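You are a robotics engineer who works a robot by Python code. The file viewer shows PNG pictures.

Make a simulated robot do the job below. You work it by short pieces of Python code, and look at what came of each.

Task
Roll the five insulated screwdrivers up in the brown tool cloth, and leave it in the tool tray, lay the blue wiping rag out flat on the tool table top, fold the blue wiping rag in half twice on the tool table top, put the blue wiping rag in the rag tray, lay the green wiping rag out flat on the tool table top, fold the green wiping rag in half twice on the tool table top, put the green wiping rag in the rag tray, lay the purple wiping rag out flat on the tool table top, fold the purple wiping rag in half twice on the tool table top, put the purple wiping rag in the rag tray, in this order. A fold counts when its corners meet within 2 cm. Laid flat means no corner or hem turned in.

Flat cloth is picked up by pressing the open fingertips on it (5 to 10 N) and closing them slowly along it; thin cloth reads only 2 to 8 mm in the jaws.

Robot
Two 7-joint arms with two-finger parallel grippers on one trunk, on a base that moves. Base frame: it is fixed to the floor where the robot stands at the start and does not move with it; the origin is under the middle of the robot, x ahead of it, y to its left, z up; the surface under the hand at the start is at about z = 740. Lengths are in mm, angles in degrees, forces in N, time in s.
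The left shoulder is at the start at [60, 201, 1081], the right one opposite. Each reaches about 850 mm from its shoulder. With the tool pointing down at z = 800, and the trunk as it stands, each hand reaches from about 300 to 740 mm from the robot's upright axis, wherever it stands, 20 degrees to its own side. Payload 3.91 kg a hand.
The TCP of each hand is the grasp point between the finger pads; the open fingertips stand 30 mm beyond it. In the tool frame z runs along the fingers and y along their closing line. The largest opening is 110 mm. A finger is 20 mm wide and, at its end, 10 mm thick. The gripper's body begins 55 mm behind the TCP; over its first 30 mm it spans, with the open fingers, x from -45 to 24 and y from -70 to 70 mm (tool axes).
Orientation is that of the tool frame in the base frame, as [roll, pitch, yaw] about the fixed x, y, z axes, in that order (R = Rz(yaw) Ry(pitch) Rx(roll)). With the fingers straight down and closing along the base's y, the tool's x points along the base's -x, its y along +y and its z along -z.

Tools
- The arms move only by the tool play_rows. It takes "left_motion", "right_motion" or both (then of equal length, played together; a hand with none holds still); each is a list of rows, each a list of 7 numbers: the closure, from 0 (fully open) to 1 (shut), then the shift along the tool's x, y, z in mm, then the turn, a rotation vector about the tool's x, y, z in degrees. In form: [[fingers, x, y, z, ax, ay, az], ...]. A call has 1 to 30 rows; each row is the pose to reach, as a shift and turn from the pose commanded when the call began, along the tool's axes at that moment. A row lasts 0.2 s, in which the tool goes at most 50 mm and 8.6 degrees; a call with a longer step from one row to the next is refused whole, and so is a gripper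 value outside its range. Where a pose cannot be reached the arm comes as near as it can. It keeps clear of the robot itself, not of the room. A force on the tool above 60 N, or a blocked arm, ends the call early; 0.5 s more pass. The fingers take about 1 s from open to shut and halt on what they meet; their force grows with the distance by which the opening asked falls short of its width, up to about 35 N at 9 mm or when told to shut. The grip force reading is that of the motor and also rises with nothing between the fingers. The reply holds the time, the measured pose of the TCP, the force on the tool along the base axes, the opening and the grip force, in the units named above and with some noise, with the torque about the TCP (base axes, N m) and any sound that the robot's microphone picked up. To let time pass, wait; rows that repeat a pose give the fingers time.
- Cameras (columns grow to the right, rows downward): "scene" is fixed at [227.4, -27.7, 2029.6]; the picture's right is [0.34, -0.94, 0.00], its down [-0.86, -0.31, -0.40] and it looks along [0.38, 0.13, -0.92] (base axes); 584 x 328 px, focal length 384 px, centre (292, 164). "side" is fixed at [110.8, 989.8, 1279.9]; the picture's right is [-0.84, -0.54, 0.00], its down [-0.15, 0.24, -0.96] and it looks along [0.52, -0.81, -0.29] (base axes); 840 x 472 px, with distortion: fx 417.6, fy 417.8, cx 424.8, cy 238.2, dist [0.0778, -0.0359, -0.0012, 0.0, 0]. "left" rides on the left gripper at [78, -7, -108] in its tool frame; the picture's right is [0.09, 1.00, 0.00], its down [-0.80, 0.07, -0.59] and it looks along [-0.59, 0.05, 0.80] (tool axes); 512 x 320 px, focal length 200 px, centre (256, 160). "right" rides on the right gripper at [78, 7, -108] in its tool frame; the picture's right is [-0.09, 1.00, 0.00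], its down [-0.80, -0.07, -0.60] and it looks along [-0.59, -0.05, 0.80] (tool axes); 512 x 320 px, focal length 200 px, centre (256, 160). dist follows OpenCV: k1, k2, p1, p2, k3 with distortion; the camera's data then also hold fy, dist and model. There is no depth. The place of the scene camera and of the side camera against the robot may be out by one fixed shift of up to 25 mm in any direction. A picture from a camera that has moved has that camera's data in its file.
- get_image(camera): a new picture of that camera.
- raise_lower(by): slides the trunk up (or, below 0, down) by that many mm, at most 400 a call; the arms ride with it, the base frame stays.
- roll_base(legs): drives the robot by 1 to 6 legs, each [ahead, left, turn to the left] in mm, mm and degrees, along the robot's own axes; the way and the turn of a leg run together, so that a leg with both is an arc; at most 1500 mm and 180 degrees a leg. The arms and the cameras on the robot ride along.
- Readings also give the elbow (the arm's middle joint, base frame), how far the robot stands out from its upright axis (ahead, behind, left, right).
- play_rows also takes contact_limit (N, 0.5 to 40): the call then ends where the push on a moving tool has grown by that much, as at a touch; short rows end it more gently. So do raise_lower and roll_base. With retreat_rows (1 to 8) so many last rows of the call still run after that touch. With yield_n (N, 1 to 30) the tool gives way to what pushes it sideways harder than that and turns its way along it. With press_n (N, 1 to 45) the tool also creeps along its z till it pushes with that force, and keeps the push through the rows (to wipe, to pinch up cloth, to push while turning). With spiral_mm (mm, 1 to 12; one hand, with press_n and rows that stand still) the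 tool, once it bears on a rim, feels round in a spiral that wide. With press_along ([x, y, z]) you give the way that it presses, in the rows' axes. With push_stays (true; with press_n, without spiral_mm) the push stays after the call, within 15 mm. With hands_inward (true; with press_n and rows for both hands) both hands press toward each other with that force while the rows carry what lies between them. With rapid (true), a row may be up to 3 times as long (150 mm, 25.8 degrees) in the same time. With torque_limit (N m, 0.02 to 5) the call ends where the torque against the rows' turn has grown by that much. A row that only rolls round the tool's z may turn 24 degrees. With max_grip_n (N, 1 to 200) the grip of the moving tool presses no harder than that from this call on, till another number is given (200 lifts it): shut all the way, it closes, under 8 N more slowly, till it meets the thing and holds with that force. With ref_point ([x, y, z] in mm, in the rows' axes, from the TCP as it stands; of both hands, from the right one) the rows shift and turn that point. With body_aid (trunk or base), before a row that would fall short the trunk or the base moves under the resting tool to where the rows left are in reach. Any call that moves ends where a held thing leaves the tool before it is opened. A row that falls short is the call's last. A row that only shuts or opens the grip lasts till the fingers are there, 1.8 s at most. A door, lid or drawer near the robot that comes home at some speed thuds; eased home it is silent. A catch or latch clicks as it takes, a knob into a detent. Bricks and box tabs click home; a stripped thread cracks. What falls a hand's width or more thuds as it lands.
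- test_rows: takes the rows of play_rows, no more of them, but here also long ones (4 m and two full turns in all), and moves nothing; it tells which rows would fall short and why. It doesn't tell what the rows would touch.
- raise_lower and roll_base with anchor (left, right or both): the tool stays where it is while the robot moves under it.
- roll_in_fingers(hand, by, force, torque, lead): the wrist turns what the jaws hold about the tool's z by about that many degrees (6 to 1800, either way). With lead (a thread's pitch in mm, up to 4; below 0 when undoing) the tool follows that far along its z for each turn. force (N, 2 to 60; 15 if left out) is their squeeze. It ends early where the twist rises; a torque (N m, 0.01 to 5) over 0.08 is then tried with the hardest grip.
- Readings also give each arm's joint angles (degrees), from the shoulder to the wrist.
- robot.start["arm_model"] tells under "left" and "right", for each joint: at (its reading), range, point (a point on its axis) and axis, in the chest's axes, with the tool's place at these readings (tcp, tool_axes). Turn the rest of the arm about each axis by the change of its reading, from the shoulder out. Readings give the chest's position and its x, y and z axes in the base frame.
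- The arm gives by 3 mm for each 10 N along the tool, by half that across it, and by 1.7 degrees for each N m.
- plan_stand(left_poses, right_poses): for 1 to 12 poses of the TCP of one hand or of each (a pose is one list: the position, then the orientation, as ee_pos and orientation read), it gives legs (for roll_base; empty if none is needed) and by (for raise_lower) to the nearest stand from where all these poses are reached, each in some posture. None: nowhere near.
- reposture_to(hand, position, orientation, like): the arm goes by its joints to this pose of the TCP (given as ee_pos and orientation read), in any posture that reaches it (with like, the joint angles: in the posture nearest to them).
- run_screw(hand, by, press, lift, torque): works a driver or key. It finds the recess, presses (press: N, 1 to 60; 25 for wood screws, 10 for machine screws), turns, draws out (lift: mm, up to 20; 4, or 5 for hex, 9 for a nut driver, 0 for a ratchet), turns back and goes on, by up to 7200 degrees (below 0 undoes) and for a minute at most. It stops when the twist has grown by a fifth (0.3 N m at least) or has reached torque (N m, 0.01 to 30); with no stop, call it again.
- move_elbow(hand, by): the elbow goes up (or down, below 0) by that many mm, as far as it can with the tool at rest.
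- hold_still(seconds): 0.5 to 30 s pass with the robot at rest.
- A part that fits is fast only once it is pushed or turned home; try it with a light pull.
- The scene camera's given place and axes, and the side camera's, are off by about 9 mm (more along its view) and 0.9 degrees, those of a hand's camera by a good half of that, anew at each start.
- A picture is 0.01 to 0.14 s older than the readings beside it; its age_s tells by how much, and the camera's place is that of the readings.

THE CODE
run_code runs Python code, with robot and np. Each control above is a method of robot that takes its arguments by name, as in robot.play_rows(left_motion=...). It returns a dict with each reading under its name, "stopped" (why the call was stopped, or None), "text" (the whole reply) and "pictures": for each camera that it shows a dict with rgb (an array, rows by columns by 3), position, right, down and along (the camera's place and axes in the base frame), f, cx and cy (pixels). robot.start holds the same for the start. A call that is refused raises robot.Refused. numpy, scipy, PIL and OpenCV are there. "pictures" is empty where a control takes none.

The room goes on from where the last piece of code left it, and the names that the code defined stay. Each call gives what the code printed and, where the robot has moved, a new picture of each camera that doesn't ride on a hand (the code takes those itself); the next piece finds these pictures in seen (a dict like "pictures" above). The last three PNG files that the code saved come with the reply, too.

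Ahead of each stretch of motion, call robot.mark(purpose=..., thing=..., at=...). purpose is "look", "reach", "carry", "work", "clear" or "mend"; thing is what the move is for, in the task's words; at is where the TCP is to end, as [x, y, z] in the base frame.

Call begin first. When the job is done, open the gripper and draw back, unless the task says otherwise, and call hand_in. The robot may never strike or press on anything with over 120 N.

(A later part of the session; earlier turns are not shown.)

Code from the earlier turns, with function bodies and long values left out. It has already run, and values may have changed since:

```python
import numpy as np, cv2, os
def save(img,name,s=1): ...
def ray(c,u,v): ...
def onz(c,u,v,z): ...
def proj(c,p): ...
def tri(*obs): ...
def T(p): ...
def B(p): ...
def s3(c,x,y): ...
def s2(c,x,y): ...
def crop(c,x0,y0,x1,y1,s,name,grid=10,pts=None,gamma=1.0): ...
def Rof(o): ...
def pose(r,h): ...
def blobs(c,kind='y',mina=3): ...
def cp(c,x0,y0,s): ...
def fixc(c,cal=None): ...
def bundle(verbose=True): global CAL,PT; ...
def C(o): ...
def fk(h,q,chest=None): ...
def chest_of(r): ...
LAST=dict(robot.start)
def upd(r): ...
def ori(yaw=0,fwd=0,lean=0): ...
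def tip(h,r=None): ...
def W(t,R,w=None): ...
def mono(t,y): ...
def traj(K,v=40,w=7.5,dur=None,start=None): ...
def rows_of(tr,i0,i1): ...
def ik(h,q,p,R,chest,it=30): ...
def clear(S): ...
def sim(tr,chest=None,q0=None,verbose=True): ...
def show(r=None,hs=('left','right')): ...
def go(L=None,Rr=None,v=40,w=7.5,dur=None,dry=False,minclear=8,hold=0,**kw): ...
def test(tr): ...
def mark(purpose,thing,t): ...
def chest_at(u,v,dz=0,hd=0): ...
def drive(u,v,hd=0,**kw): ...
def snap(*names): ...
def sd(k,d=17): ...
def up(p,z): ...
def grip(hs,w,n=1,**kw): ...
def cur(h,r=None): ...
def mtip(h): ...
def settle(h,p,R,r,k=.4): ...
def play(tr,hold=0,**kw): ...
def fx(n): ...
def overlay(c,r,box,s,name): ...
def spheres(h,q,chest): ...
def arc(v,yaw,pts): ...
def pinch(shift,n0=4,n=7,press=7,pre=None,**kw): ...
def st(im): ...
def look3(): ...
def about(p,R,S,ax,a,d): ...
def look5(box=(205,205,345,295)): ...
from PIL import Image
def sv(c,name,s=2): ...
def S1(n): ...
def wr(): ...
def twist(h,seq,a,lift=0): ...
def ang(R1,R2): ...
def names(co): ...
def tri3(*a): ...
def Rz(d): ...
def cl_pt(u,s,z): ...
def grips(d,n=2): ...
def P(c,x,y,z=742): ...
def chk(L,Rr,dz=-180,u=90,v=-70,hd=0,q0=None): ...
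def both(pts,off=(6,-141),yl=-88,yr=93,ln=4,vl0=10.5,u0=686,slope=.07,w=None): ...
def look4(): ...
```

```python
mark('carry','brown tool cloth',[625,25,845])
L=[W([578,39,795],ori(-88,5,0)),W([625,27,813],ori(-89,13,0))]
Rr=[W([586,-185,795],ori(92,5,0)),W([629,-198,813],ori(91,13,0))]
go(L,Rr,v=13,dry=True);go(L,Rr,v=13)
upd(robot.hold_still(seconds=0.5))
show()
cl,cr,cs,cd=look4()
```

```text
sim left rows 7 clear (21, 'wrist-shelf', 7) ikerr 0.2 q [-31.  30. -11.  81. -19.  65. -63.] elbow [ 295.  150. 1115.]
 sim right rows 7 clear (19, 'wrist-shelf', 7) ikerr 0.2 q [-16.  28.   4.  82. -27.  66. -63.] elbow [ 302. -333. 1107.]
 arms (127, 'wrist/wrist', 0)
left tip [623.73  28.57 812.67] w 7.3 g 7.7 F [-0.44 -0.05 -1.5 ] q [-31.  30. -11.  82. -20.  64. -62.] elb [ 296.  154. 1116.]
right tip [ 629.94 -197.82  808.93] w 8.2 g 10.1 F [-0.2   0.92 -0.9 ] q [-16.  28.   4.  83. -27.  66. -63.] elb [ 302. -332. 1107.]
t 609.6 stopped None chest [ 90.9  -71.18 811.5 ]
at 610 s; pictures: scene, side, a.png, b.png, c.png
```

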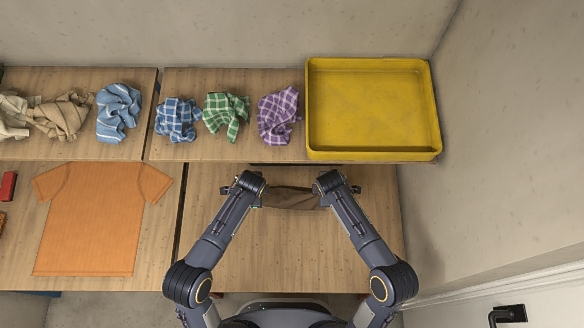

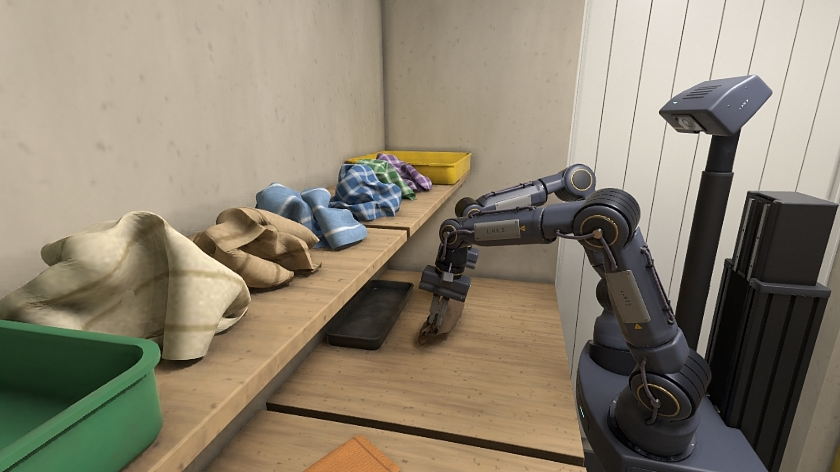

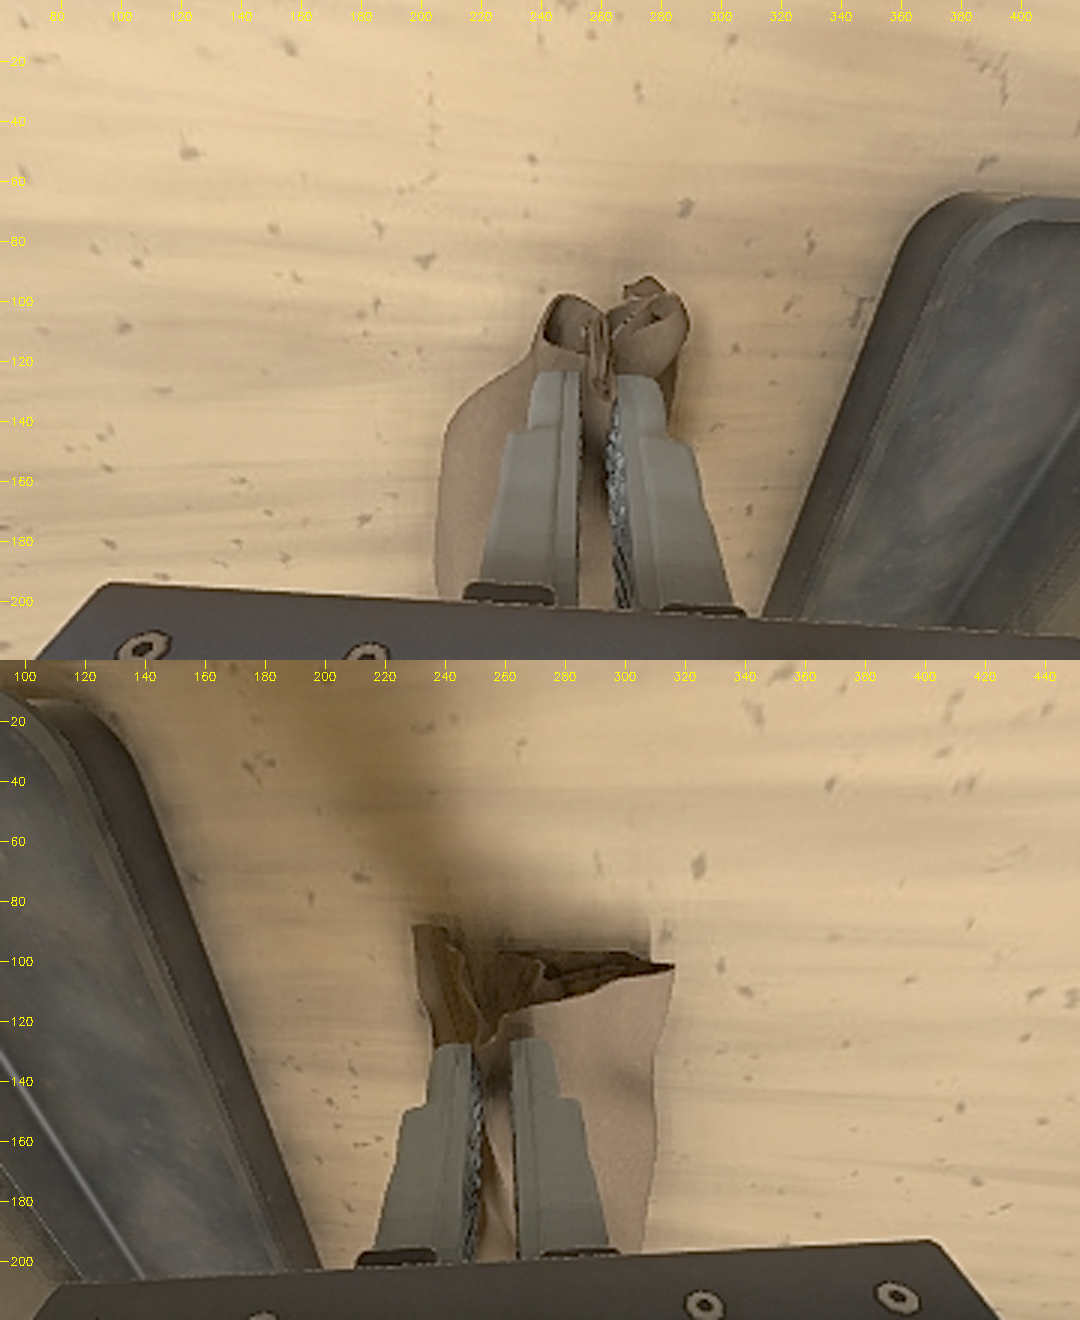

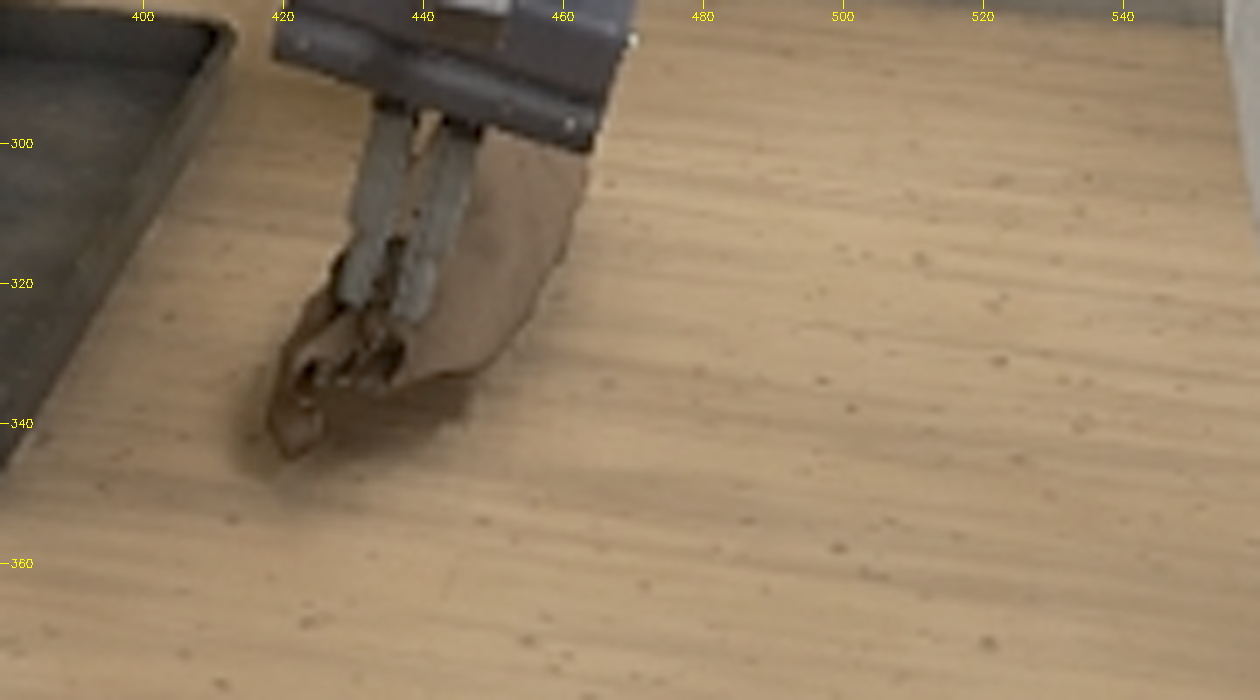

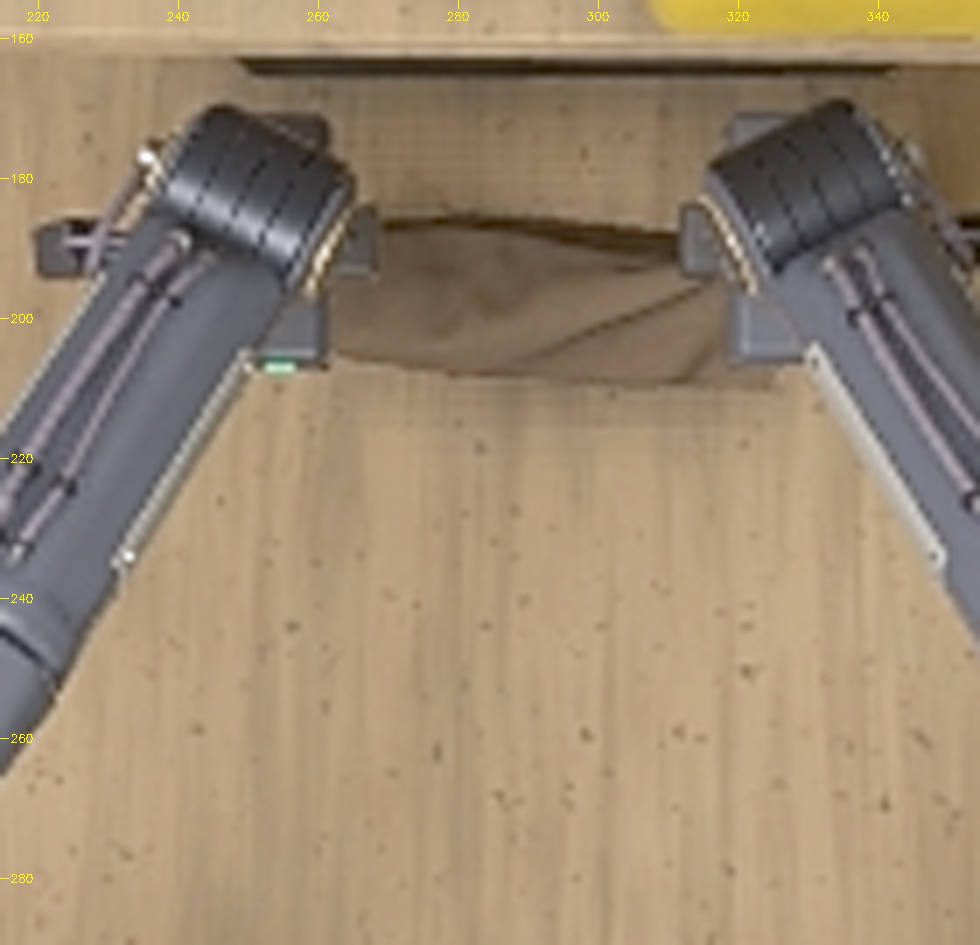

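```python
crop(cr,200,65,340,165,9,'a.png',grid=10,gamma=.55)
crop(cl,190,70,330,170,9,'b.png',grid=10,gamma=.7)
crop(cs,250,175,340,220,14,'c.png',grid=10,gamma=.6)
print(LAST['text'])
for a,b in [((316,102),(325.5,209.5))]:
    print(tri((cr,*a),(cs,*b)), tri3((cr,*a),(cs,*b)))
```

```text
time: 609.6
left_ee_pos: [571.8, 233.5, 841.9]
left_orientation: [167.0, -0.1, 110.8]
left_wrist_force: [-0.4, -0.2, -1.5]
left_mean force: [0.22, -0.21, -0.88]
left_moment: [-0.02, 0.02, 0.02]
left_width: 7.3
left_grasp_force: 7.7
left_joint angles: [-30.6, 30.1, -11.2, 81.8, -19.8, 64.5, -62.3]
left_elbow: [227.5, 244.5, 1116.1]
right_ee_pos: [653.6, 22.5, 838.2]
right_orientation: [-167.3, -0.2, -69.4]
right_wrist_force: [-0.5, 0.8, -0.9]
right_mean force: [-0.38, -0.06, -0.17]
right_moment: [0.01, 0.02, 0.01]
right_width: 8.2
right_grasp_force: 10.1
right_joint angles: [-15.9, 27.8, 4.1, 82.8, -27.4, 66.0, -62.8]
right_elbow: [395.6, -211.7, 1106.9]
trunk travel left (down, up): [-255.0, 335.0]
robot x, y, heading: [107.3, -36.3, 19.9]
stands out: [575.0, 287.0, 297.0, 335.0]
chest position: [109.5, -36.6, 811.5]
chest axes: [[0.9398, 0.3417, -0.0011], [-0.3417, 0.9398, 0.0001], [0.001, 0.0003, 1.0]]
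(array([619.23,   0.26, 753.69]), [0.4, 0.4]) [ 583.51 -207.27  753.69]
at 610 s; pictures: a.png, b.png, c.png
```

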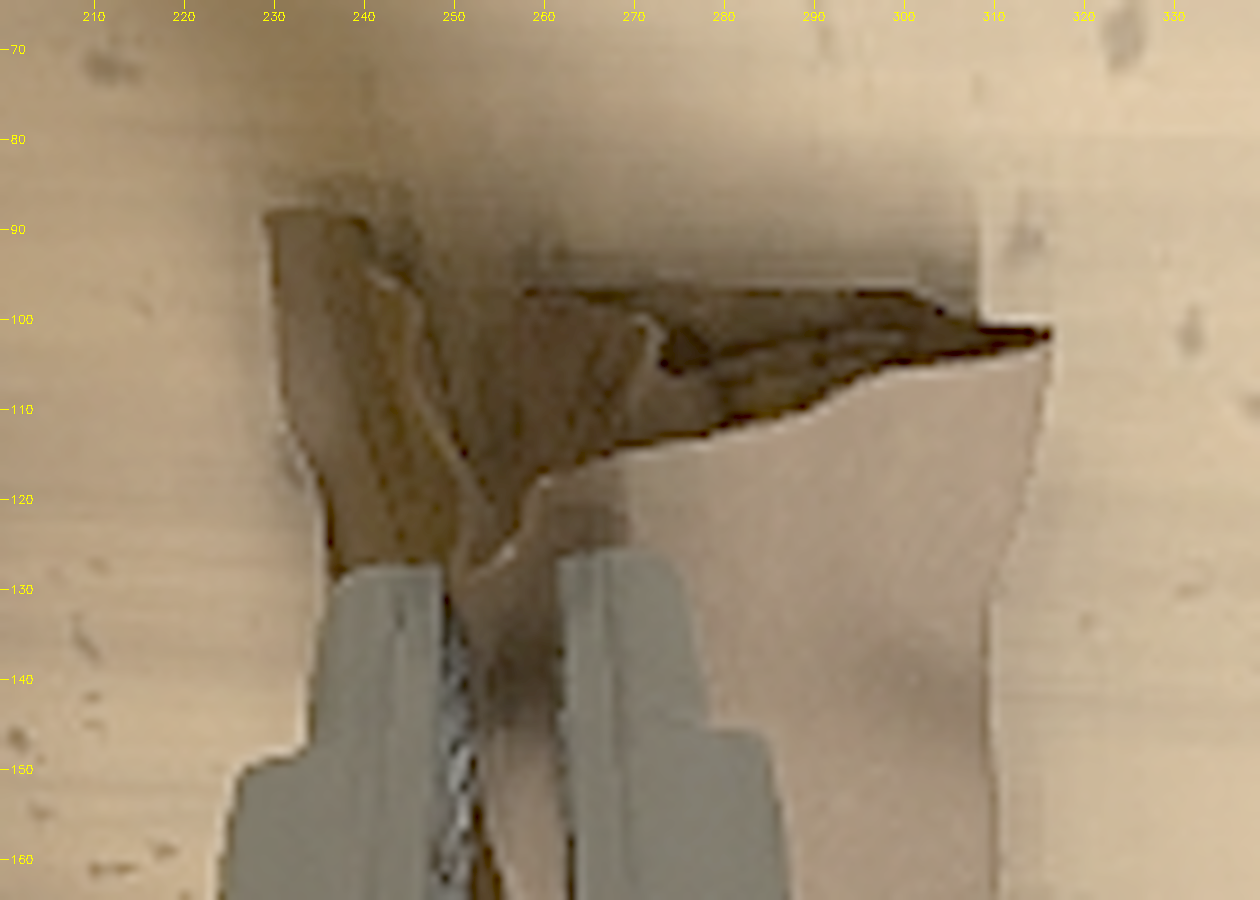

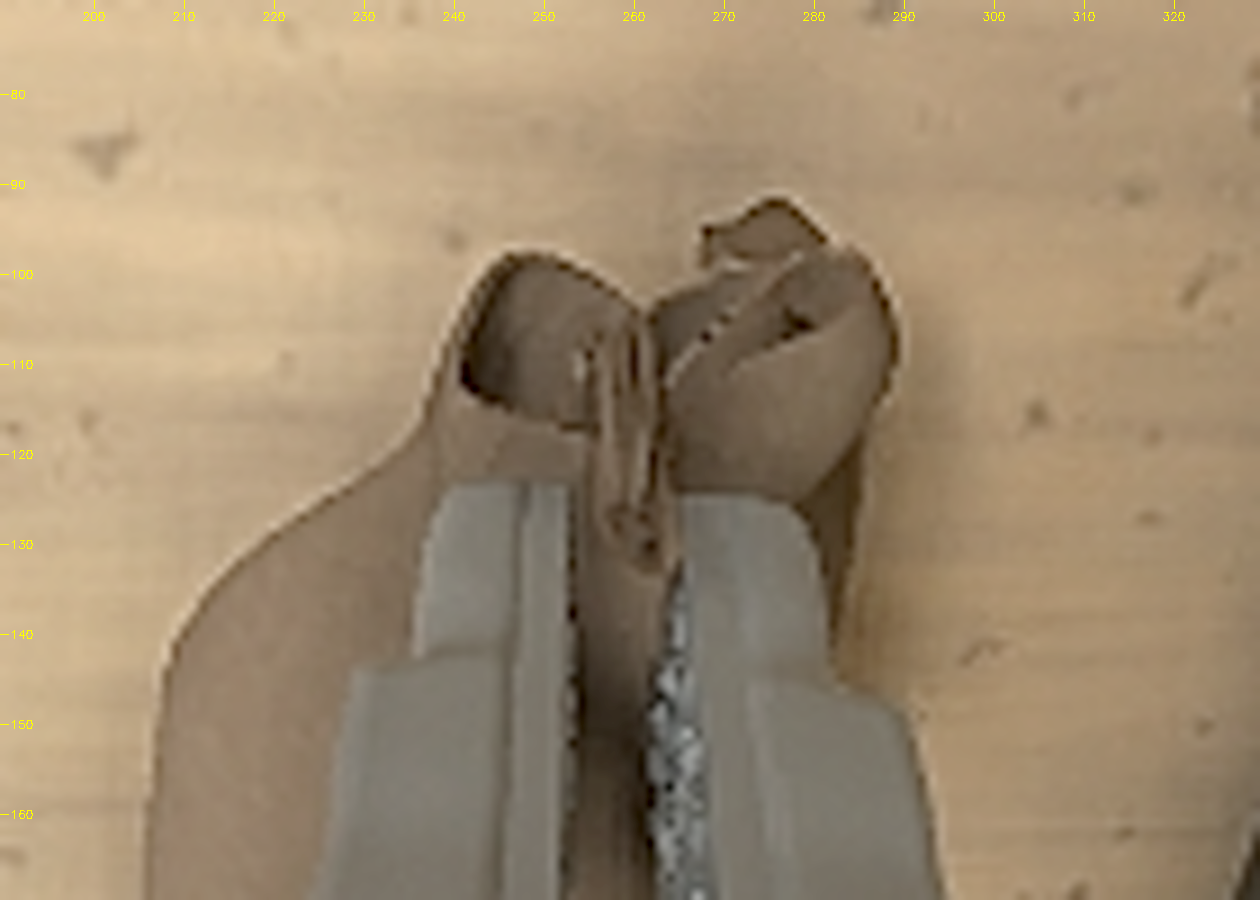

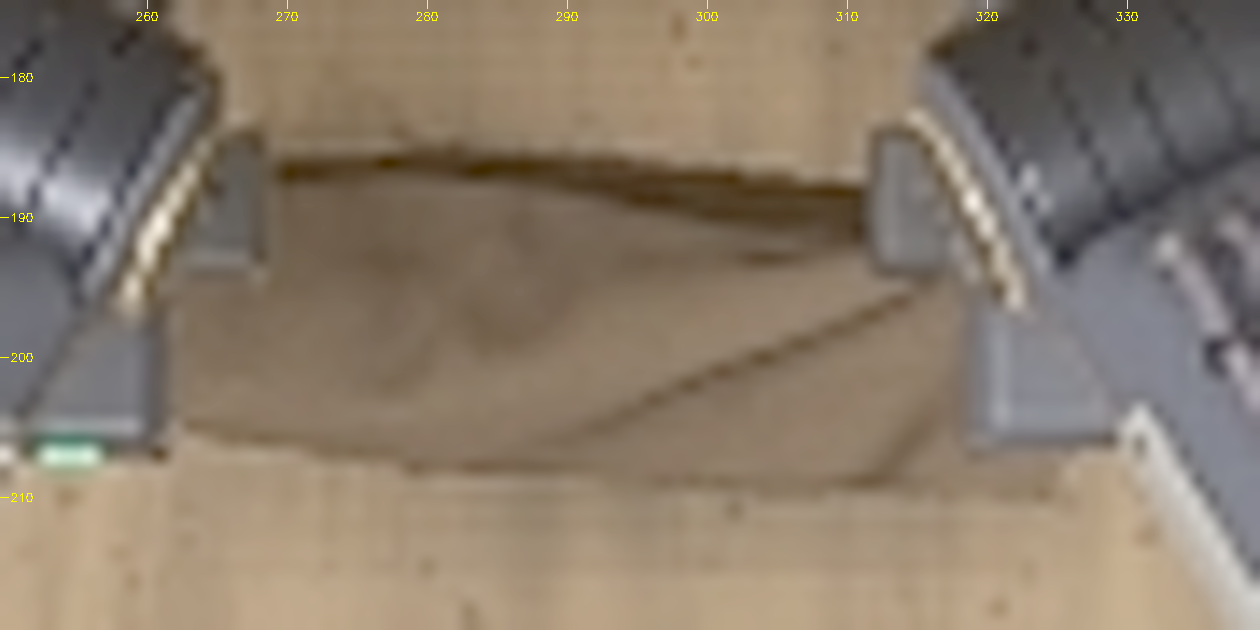

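```python
mark('mend','brown tool cloth',[620,-196,785])
L=[W([620,28,790],ori(-89,8,0)),W([612,27,764],ori(-89,2,0))]
Rr=[W([629,-197,785],ori(91,8,0)),W([624,-195,756],ori(91,1,0))]
go(L,Rr,v=13)
show()
cl,cr,cs,cd=look4()
```

```text
left tip [611.11  26.12 761.32] w 7.3 g 8.6 F [-0.47  0.17  0.5 ] q [-26.  37. -10.  79. -15.  69. -66.] elb [ 329.  143. 1097.]
right tip [ 624.57 -192.28  756.1 ] w 8.2 g 10.1 F [-0.8   1.03  0.6 ] q [-13.  37.   4.  77. -23.  72. -66.] elb [ 349. -319. 1079.]
t 611.5 stopped None chest [ 90.9  -71.18 811.5 ]
at 612 s; pictures: scene, side, a.png, b.png, c.png
```

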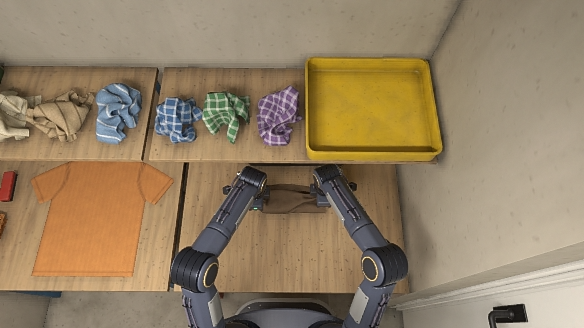

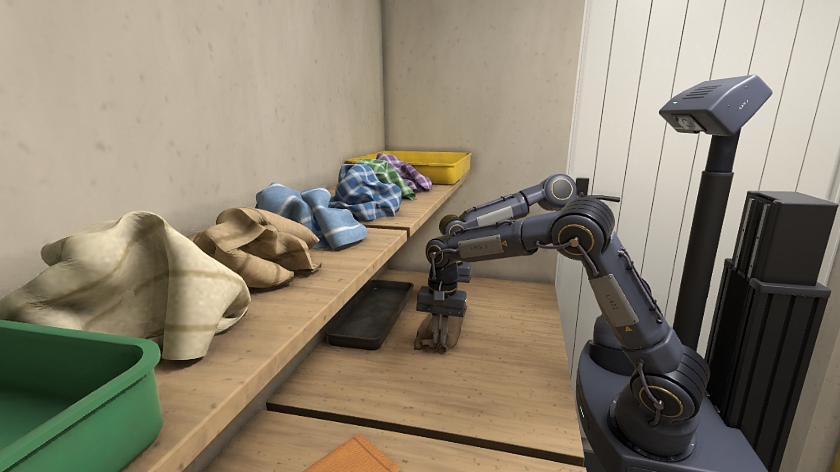

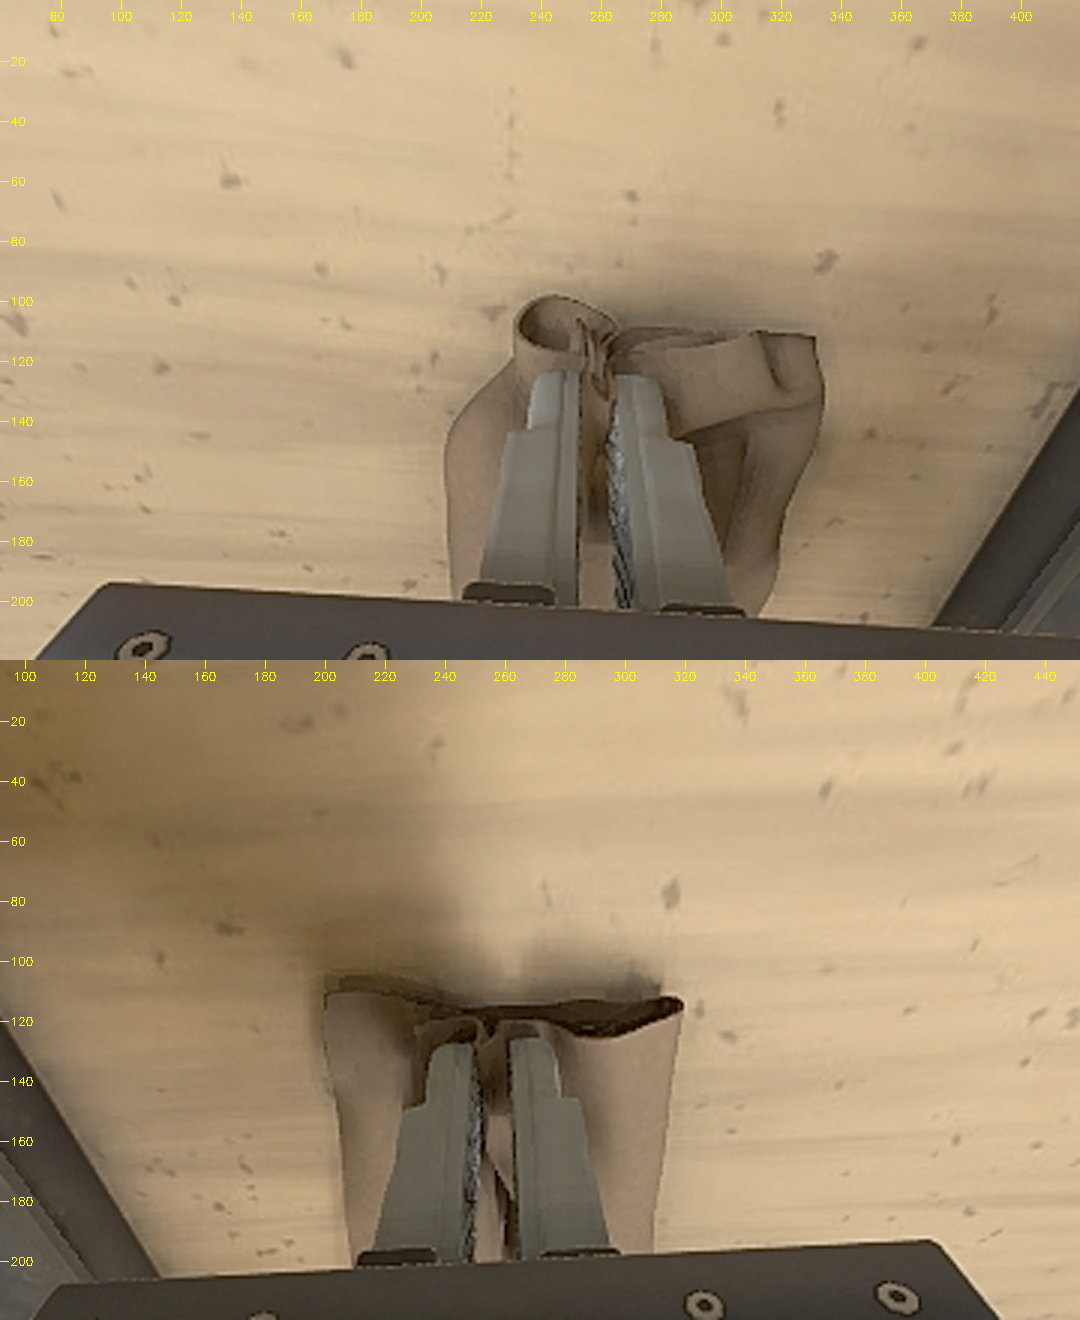

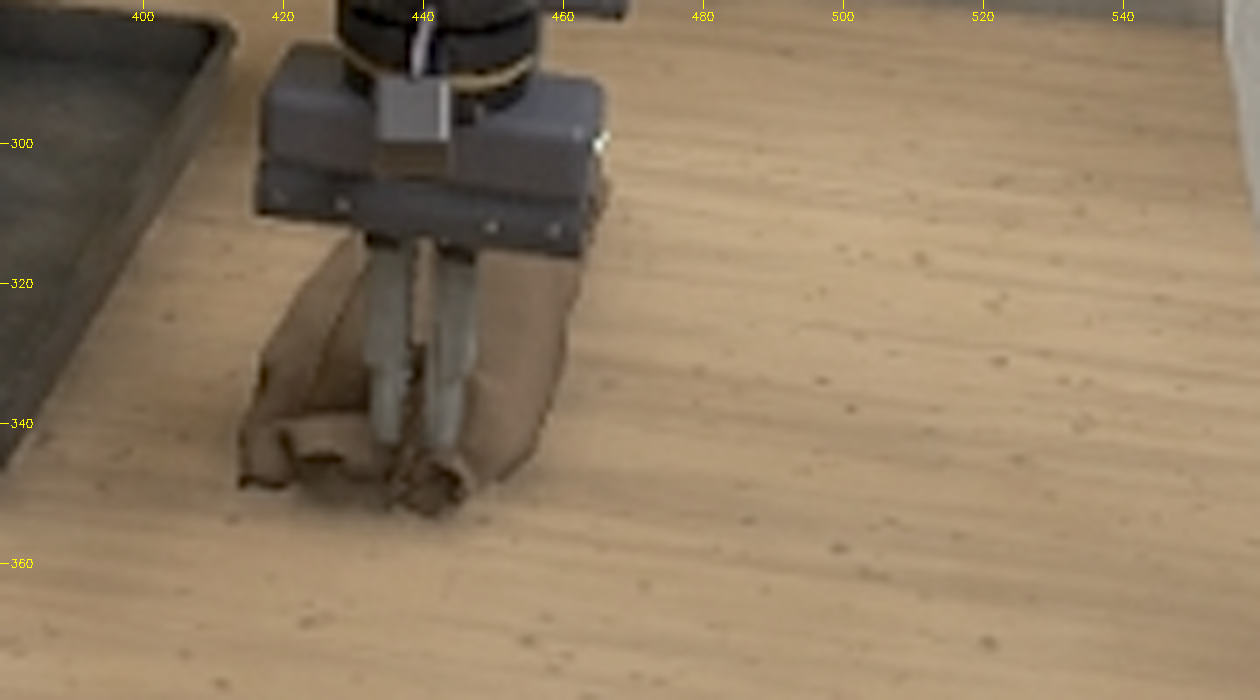

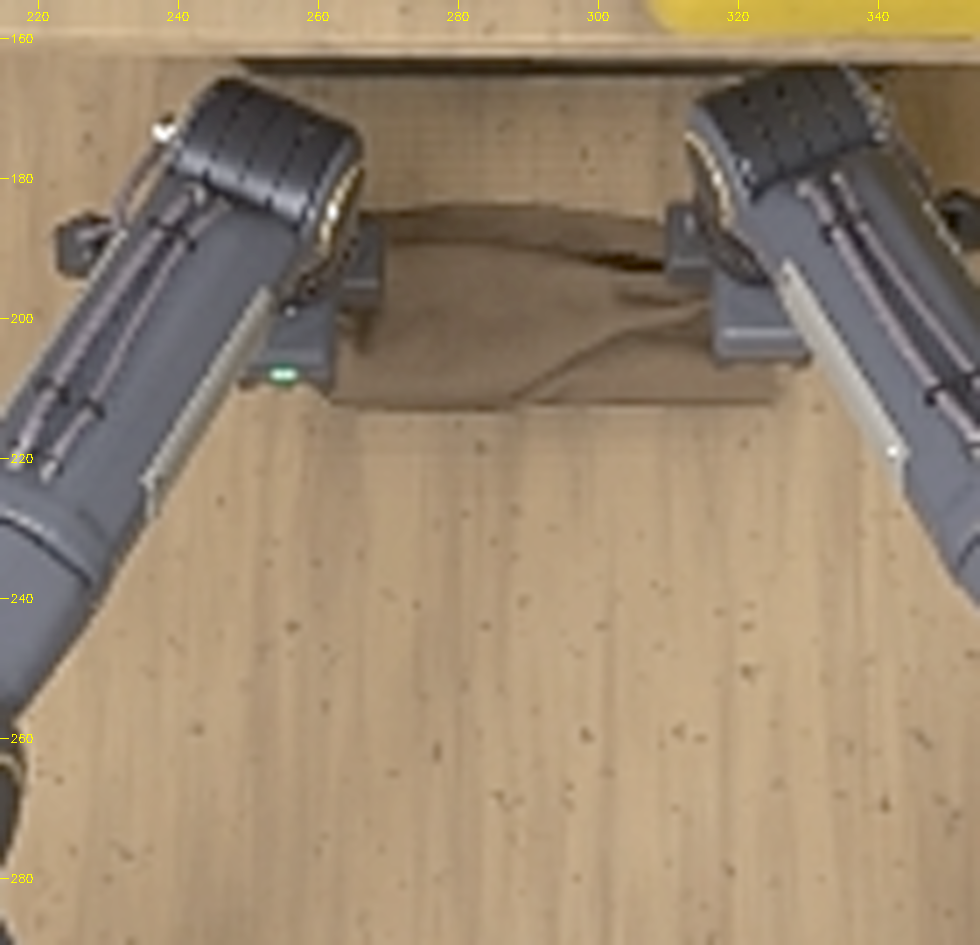

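```python
for nm,xy,z in [('near fold',(319,114),748),('bot',(295,113),742),('bot mid',(260,115),742),('tail corner',(200,110),744),('tail',(225,111),744),('near side',(312,170),750),('tail side',(208,190),742)]: print('R',nm,P(cr,*xy,z))
for xy in [(265,203),(325,212),(270,212.5),(303,192),(310,193),(303,197)]: print('S',P(cs,*xy,757))
crop(cr,185,90,335,205,9,'a.png',grid=10,gamma=.55)
im=crop(cs,250,175,340,220,14,None,grid=10,gamma=1);im=np.clip((im.astype(float)-50)*2.6,0,255).astype(np.uint8);Image.fromarray(im).save('c.png')
```

```text
R near fold [ 575.6 -209.   748. ]
R bot [ 592.7 -208.2  742. ]
R bot mid [ 620.2 -208.2  742. ]
R tail corner [ 666.1 -215.9  744. ]
R tail [ 647. -214.  744.]
R near side [ 576.  -156.1  750. ]
R tail side [ 678.8 -128.3  742. ]
S [604.1   3.7 757. ]
S [ 573.9 -204.8  757. ]
S [570.1 -14.8 757. ]
S [ 646.  -128.9  757. ]
S [ 642.6 -153.6  757. ]
S [ 627.5 -128.9  757. ]
at 612 s; pictures: a.png, c.png
```

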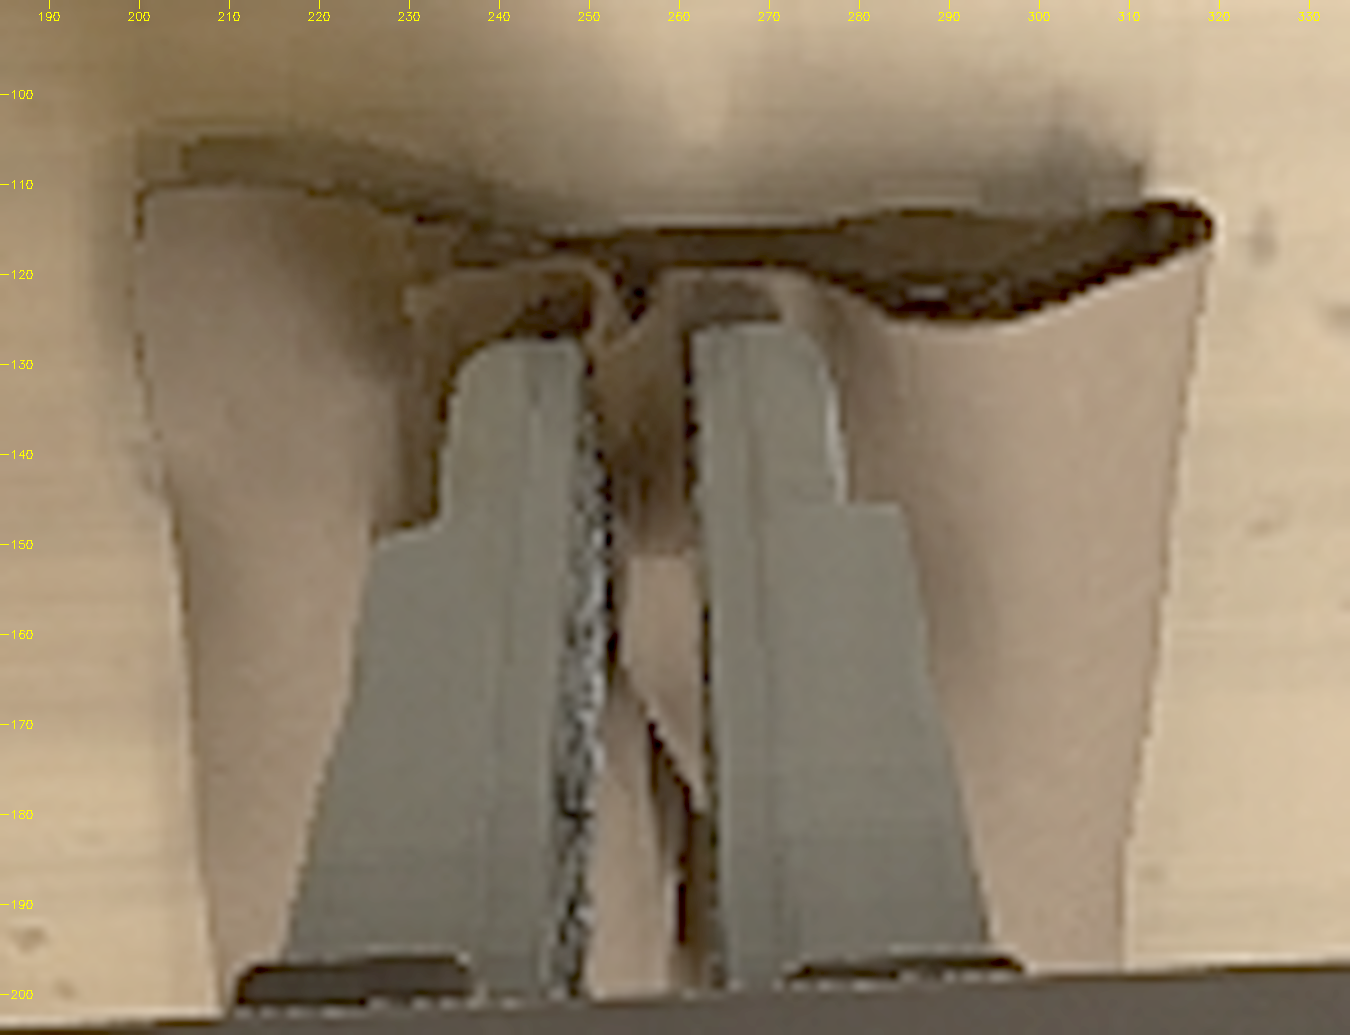

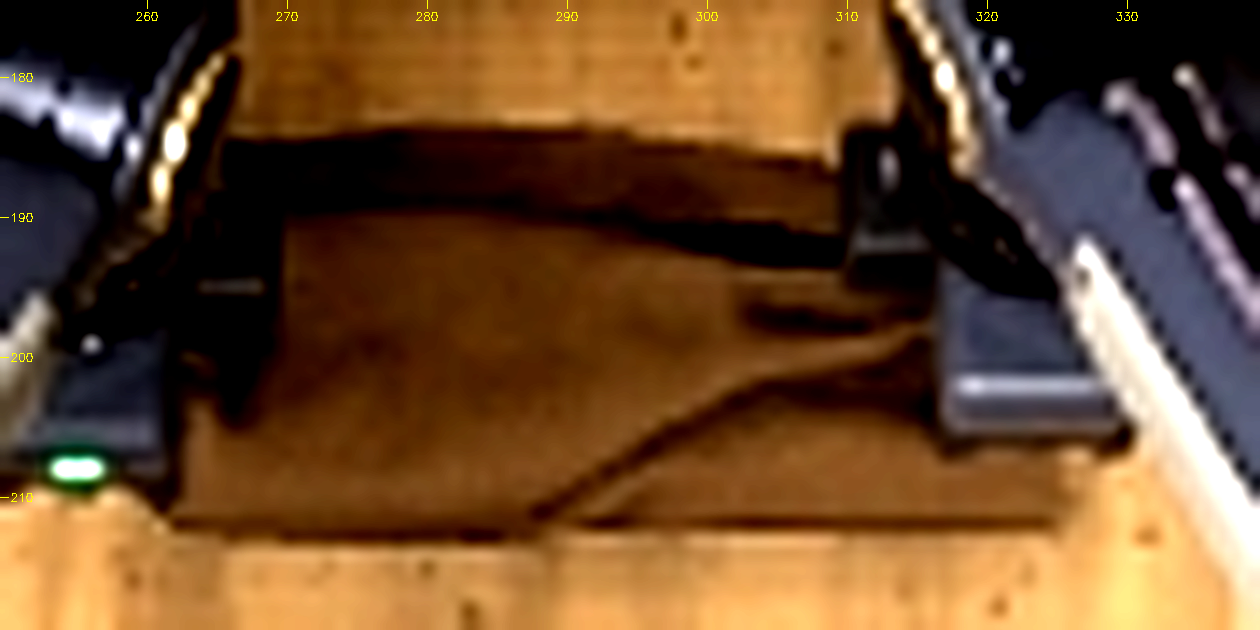

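```python
r=grip(['left','right'],0,4,max_grip_n=35);show();print([l for l in r['text'].split('\n') if not l.startswith(('left','right'))])
```

```text
left tip [611.11  26.17 761.42] w 7.3 g 8.6 F [ 0.21 -0.61  0.5 ] q [-26.  37. -10.  79. -15.  69. -66.] elb [ 329.  143. 1097.]
right tip [ 624.75 -192.22  756.2 ] w 8.2 g 9.9 F [ 0.73 -0.05  0.5 ] q [-13.  37.   4.  77. -23.  72. -66.] elb [ 349. -319. 1079.]
t 612.4 stopped None chest [ 90.9  -71.18 811.5 ]
['time: 612.4', 'trunk travel left (down, up): [-255.0, 335.0]', 'robot x, y, heading: [107.3, -36.3, 19.9]', 'stands out: [589.0, 287.0, 295.0, 323.0]', 'chest position: [109.5, -36.6, 811.5]', 'chest axes: [[0.9398, 0.3417, -0.0011], [-0.3417, 0.9398, 0.0], [0.0011, 0.0003, 1.0]]']
at 613 s; pictures: scene, side
```

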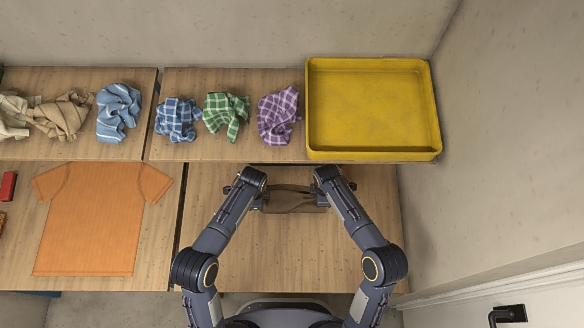

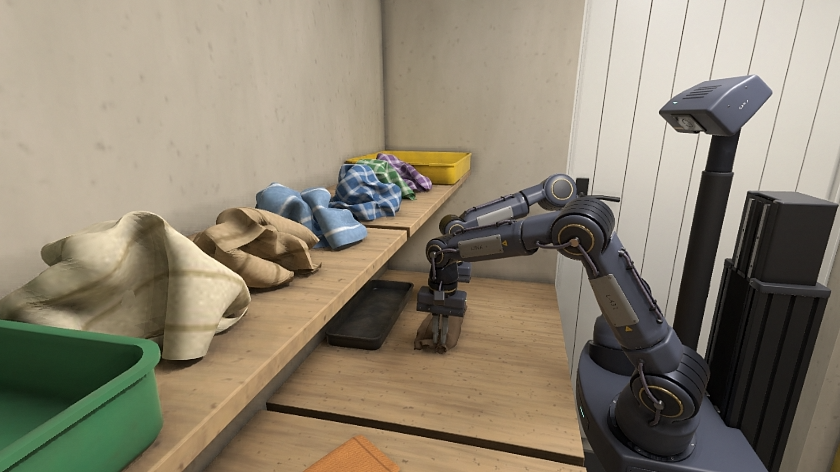

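```python
mark('mend','brown tool cloth',[614,-198,800])
go(None,[W([623,-194,760],ori(91,1,0),26),W([617,-197,774],ori(90,0,0),60),W([614,-198,774],ori(90,0,0),82)],v=20,dur=[2,2,1],max_grip_n=200)
show()
cl,cr,cs,cd=look4()
crop(cr,165,70,345,205,7,'a.png',grid=10,gamma=.55)
```

```text
left tip [611.01  26.2  761.42] w 7.3 g 9.1 F [-0.12  0.57  0.5 ] q [-26.  37. -10.  79. -15.  69. -66.] elb [ 329.  143. 1097.]
right tip [ 612.91 -197.42  772.9 ] w 81.9 g 0.0 F [ 0.63 -0.01  0.5 ] q [-13.  34.   4.  78. -23.  75. -65.] elb [ 333. -323. 1089.]
t 614.0 stopped None chest [ 90.9  -71.18 811.5 ]
at 614 s; pictures: scene, side, b.png, c.png, a.png
```

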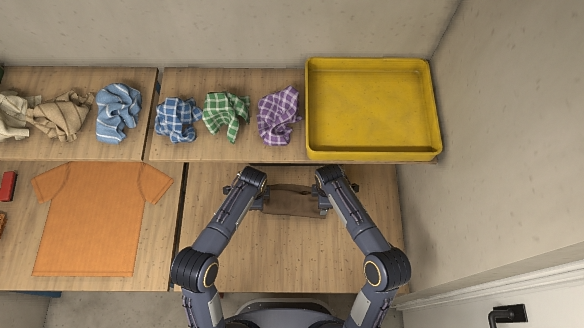

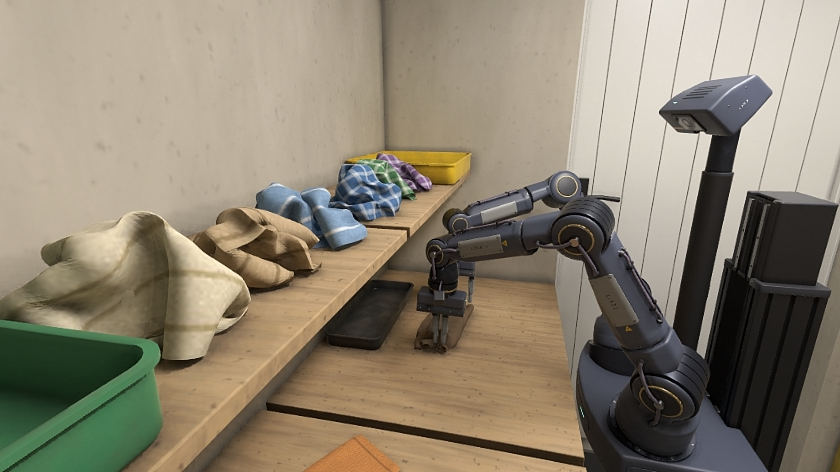

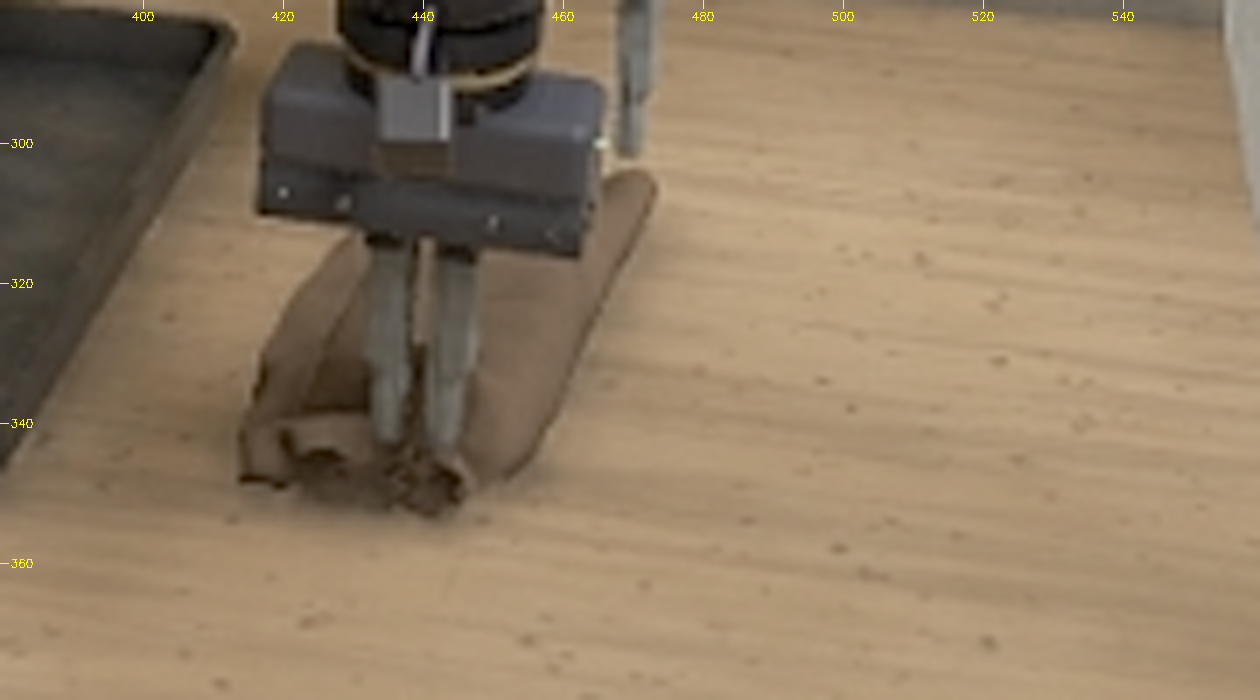

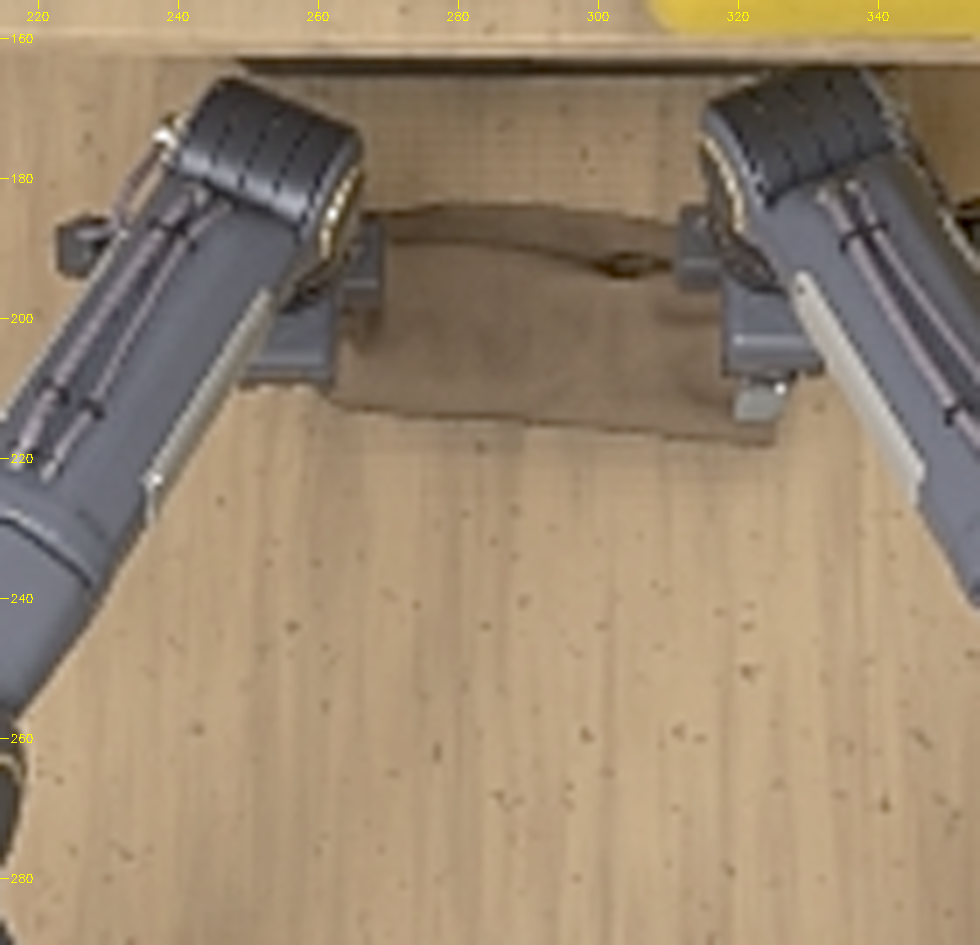

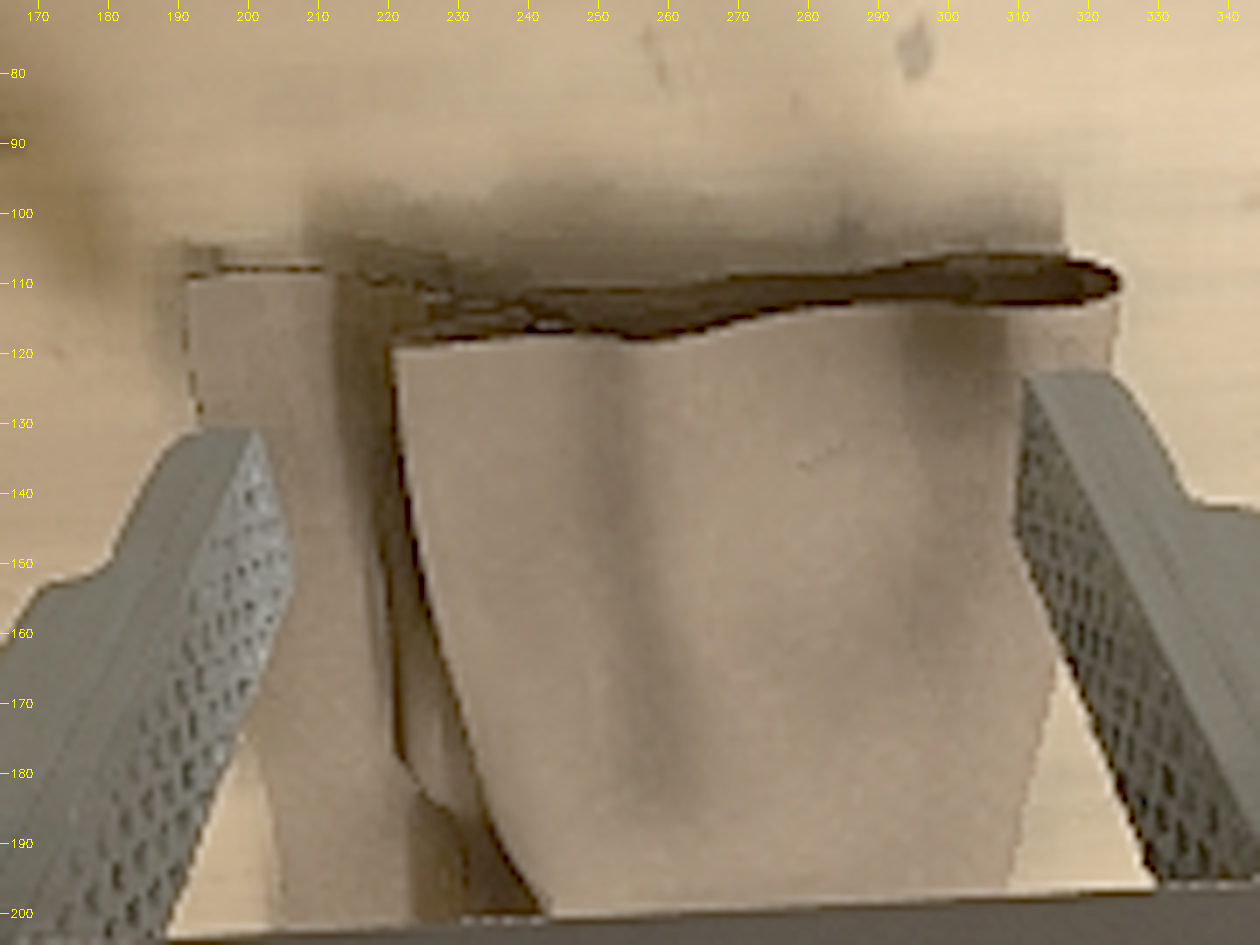

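```python
for nm,xy,z in [('near fold',(324,110),748),('bot',(305,106),742),('Zfold',(221,119),756),('far',(228,112),744),('tail in',(212,108),742),('tail corner',(191,109),742),('mark',(281,135),757)]: print('R',nm,P(cr,*xy,z))
mark('mend','brown tool cloth',[602,-196,773])
go(None,[W([603,-197,763],ori(90,0,0),94),W([602,-197,745],ori(90,0,0),94)],v=14)
show()
cr=S1('right');crop(cr,165,70,345,205,7,'a.png',grid=10,gamma=.55)
```

```text
R near fold [ 556.9 -206.7  748. ]
R bot [ 571.6 -209.1  742. ]
R Zfold [ 642.5 -209.3  756. ]
R far [ 638.  -209.9  744. ]
R tail in [ 651.6 -213.9  742. ]
R tail corner [ 670.  -214.5  742. ]
R mark [ 593.7 -190.9  757. ]
left tip [611.01  26.2  761.42] w 7.3 g 8.4 F [-0.47  0.17 -0.6 ] q [-26.  37. -10.  79. -15.  69. -66.] elb [ 329.  143. 1097.]
right tip [ 603.   -197.14  744.2 ] w 94.0 g 0.2 F [ 0.36 -0.77 -0.7 ] q [-13.  34.   4.  83. -23.  70. -64.] elb [ 336. -327. 1085.]
t 615.6 stopped None chest [ 90.9  -71.18 811.5 ]
at 616 s; pictures: scene, side, a.png
```

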